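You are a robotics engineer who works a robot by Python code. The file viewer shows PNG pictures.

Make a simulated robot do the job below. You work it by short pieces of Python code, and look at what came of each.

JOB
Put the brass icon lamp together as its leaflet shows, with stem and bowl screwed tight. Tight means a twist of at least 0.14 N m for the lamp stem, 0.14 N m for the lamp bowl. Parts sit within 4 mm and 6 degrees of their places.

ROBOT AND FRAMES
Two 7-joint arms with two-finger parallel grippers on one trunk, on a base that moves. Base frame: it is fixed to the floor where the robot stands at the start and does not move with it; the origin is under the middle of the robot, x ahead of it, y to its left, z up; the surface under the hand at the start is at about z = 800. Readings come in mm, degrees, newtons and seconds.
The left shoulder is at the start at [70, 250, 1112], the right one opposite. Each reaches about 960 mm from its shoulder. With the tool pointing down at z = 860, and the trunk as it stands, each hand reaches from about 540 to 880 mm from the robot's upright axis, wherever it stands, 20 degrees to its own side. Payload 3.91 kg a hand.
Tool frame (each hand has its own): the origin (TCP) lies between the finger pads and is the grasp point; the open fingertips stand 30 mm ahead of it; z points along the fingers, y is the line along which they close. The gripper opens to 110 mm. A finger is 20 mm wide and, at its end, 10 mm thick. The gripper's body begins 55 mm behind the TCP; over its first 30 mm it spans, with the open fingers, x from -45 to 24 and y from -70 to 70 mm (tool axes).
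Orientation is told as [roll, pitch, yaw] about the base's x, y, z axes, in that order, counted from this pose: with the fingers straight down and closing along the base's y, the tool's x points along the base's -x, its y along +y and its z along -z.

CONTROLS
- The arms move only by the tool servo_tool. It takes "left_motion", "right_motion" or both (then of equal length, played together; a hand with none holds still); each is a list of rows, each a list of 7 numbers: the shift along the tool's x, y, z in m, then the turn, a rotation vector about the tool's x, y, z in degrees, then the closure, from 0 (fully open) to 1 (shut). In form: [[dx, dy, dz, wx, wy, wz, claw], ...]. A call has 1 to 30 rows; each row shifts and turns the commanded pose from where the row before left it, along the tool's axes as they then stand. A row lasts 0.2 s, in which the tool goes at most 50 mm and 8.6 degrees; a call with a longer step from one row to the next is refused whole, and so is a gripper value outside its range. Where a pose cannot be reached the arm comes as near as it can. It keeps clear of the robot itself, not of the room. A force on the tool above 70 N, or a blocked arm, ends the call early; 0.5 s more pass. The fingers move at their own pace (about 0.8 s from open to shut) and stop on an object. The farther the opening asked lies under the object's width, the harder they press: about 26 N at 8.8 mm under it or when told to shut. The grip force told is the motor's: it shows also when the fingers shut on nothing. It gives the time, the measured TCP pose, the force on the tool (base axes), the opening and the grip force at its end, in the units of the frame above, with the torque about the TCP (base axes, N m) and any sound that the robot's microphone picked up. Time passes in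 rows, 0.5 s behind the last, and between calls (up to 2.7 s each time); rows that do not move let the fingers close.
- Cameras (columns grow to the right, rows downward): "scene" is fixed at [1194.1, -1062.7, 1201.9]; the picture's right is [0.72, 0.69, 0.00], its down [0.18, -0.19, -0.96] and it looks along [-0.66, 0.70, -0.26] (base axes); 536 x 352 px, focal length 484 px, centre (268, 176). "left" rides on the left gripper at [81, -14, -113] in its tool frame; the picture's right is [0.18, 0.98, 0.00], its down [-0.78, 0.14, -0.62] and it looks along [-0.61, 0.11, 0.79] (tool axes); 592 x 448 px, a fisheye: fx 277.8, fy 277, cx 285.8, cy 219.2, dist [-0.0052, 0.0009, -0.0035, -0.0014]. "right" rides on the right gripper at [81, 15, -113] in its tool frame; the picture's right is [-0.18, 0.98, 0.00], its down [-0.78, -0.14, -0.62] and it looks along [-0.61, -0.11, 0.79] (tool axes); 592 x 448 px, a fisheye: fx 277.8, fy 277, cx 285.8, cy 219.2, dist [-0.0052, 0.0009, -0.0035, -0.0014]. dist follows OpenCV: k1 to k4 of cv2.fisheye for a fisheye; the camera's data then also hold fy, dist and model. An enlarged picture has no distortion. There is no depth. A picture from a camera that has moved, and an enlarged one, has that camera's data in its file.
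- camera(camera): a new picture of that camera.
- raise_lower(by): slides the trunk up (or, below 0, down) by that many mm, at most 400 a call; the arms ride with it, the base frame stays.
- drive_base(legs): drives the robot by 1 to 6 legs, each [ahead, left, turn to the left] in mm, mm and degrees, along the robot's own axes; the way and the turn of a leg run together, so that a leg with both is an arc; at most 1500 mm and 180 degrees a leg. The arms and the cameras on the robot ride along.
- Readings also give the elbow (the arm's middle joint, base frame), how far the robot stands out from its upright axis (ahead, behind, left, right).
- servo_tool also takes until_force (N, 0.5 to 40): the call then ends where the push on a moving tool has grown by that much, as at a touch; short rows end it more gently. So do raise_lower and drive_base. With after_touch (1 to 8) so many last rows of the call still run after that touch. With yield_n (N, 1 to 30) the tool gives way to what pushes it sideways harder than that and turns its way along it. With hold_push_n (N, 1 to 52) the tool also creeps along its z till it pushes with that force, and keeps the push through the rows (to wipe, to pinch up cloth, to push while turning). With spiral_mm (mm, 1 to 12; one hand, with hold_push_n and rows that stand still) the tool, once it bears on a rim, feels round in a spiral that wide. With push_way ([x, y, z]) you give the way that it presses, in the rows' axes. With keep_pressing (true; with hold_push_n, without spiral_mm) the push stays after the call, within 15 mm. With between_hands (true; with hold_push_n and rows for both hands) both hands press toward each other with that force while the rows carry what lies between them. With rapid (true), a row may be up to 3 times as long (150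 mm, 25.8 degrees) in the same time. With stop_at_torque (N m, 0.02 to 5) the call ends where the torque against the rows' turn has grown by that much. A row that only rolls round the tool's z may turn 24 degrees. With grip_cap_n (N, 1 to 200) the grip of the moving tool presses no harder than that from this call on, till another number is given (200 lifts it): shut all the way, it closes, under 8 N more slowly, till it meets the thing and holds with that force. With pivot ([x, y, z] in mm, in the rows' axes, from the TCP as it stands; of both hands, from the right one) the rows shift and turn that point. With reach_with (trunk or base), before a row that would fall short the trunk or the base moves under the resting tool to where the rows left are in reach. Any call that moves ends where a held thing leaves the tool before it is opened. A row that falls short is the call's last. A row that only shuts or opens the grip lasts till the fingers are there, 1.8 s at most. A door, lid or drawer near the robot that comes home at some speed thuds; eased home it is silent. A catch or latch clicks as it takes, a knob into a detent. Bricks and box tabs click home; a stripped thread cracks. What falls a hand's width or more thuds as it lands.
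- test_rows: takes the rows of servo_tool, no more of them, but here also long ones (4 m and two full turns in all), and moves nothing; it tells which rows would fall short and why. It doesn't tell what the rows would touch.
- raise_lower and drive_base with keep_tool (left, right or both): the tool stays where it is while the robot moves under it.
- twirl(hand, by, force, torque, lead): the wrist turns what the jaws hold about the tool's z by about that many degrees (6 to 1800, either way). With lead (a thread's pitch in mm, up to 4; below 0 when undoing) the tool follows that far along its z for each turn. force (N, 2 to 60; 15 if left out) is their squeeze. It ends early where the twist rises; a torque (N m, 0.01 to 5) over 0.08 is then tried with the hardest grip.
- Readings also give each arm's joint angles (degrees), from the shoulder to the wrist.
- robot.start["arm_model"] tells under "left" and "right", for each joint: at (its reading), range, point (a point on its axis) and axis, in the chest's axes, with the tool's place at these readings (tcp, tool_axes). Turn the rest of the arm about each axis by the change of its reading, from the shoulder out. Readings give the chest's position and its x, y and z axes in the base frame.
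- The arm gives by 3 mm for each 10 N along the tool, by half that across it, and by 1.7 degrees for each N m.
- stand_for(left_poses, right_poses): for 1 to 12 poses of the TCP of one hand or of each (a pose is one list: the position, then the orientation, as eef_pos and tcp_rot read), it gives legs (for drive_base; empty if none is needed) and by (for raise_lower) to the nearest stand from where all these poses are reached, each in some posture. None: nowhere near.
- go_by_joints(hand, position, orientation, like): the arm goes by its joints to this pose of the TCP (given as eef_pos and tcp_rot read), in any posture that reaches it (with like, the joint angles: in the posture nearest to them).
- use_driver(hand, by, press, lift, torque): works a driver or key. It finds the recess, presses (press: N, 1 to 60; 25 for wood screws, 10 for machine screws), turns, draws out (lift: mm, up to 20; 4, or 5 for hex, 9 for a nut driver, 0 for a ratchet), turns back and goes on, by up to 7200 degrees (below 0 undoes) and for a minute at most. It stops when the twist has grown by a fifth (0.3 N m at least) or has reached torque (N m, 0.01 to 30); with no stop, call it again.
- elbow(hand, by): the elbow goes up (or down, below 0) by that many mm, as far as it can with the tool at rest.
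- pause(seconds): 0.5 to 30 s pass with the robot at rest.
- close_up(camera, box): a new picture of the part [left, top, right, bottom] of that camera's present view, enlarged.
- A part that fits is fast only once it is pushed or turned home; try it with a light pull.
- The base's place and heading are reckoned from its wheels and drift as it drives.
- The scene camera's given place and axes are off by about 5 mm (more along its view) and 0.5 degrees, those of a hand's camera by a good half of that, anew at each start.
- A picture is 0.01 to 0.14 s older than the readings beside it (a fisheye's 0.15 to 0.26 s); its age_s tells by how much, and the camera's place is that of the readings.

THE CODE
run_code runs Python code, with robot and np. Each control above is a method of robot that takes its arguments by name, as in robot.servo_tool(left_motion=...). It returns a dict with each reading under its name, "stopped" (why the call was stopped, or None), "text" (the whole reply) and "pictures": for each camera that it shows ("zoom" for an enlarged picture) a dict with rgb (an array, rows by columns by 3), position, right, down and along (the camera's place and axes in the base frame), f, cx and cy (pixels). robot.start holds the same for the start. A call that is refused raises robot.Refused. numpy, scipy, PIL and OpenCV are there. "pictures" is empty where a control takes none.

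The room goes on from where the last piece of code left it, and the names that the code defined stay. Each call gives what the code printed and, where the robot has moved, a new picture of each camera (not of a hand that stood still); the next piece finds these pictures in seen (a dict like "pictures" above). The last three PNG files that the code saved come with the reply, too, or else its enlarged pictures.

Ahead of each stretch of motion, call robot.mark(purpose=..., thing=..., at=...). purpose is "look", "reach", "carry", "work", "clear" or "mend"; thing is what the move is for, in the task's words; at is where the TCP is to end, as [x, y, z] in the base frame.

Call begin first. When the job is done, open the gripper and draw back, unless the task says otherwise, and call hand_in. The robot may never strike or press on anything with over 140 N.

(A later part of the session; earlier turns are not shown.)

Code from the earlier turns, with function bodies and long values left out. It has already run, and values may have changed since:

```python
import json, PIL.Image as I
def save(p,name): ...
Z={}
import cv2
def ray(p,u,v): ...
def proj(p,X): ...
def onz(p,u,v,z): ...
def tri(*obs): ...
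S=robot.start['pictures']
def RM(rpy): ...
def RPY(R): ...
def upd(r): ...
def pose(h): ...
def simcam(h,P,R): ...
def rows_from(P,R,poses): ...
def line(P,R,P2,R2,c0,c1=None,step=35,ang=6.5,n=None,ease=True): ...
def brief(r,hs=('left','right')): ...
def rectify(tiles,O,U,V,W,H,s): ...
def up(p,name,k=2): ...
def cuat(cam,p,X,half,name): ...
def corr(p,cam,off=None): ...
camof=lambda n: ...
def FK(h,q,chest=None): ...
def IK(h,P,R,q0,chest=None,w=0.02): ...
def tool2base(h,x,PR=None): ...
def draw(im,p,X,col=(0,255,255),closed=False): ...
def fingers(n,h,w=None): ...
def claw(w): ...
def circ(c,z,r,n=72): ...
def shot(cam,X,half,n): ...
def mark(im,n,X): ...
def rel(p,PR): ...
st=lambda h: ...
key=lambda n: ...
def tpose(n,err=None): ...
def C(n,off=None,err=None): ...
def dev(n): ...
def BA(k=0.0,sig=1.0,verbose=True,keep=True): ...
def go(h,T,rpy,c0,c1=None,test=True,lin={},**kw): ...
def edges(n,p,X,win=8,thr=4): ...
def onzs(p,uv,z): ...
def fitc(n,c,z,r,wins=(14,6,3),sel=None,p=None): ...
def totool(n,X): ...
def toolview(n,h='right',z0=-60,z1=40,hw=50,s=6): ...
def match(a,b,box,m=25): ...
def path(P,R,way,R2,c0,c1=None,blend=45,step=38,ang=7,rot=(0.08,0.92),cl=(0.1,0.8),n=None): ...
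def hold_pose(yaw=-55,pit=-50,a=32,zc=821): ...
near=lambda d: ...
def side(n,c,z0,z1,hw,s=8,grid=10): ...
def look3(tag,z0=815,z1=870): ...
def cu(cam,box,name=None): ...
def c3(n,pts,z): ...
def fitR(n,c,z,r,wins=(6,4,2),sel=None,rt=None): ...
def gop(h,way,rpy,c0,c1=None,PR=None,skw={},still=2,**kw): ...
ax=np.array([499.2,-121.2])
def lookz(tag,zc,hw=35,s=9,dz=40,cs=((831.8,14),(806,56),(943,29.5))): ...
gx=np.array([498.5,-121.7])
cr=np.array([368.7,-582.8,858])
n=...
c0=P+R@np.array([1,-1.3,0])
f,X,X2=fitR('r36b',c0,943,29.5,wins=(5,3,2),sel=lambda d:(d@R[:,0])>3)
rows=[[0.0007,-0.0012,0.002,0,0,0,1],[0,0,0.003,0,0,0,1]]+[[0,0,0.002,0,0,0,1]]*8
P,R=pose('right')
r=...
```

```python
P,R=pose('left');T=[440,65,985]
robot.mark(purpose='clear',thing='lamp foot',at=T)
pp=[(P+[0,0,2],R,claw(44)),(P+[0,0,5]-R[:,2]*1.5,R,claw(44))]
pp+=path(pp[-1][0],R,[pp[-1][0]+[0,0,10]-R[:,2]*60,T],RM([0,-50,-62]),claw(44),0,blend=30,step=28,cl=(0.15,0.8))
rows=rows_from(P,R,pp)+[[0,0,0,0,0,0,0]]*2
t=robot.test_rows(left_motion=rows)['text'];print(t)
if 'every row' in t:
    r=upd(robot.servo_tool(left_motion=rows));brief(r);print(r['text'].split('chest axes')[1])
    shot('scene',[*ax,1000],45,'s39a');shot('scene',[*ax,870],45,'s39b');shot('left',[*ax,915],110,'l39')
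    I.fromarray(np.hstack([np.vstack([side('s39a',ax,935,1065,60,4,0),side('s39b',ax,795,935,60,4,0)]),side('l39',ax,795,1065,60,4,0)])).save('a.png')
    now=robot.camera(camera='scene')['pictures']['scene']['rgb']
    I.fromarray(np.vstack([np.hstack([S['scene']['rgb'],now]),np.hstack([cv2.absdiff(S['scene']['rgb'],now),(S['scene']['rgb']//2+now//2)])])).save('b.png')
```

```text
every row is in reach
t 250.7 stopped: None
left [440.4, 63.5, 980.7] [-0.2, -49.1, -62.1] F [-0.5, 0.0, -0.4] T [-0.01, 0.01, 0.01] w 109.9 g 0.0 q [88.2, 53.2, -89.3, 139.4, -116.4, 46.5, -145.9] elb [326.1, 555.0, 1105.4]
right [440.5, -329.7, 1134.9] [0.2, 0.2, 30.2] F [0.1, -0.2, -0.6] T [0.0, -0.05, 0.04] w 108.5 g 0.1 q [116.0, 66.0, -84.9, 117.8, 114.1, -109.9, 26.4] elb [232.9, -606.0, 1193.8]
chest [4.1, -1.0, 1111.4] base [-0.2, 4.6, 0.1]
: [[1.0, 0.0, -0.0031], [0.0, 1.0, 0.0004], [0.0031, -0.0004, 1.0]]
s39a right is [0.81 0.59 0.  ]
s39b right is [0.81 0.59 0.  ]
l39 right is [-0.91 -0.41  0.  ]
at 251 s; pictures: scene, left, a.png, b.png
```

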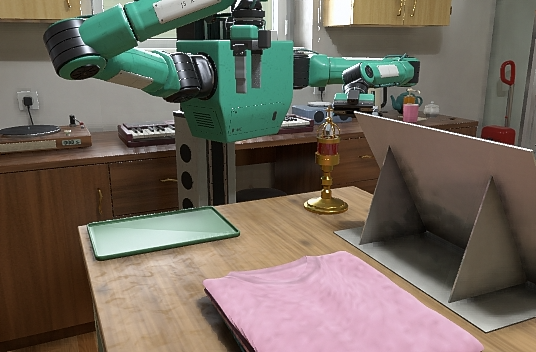

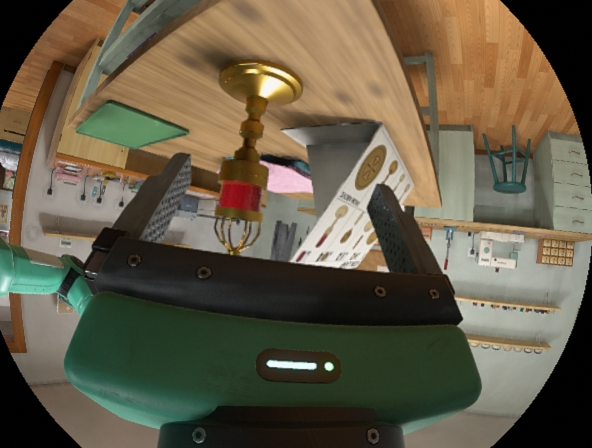

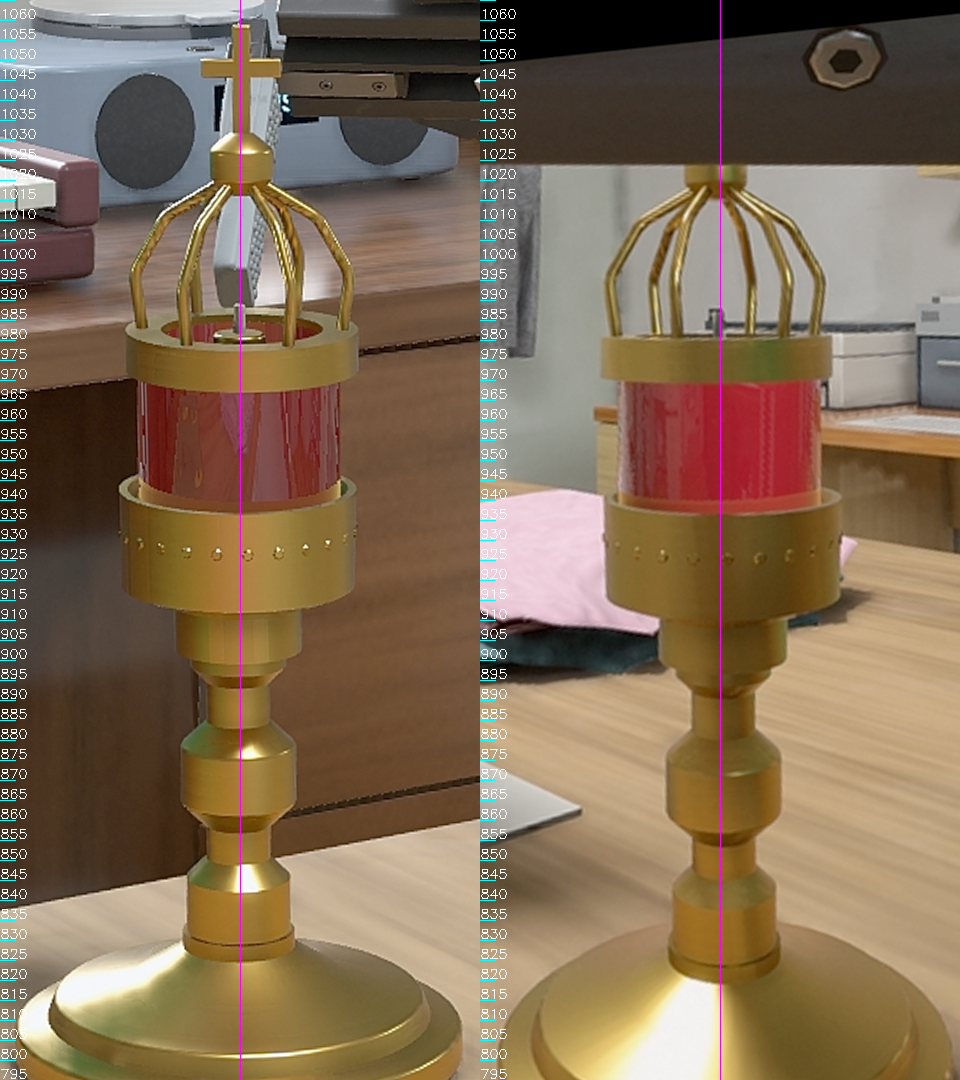

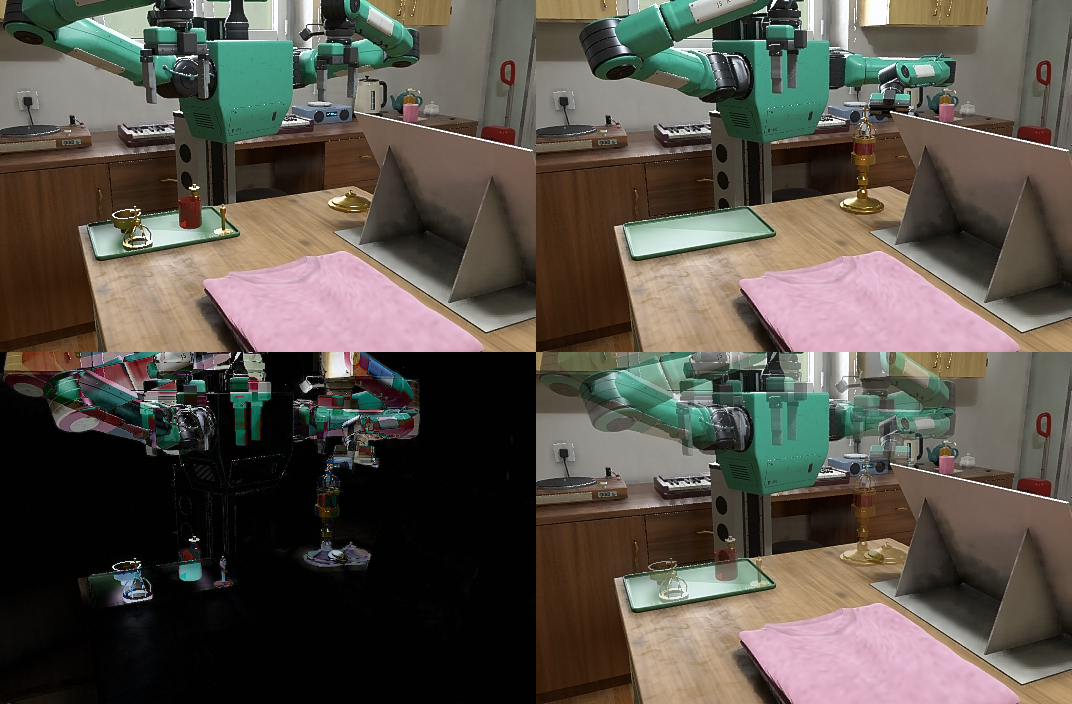

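Request:
hand_in()

```text
Handed in.
```

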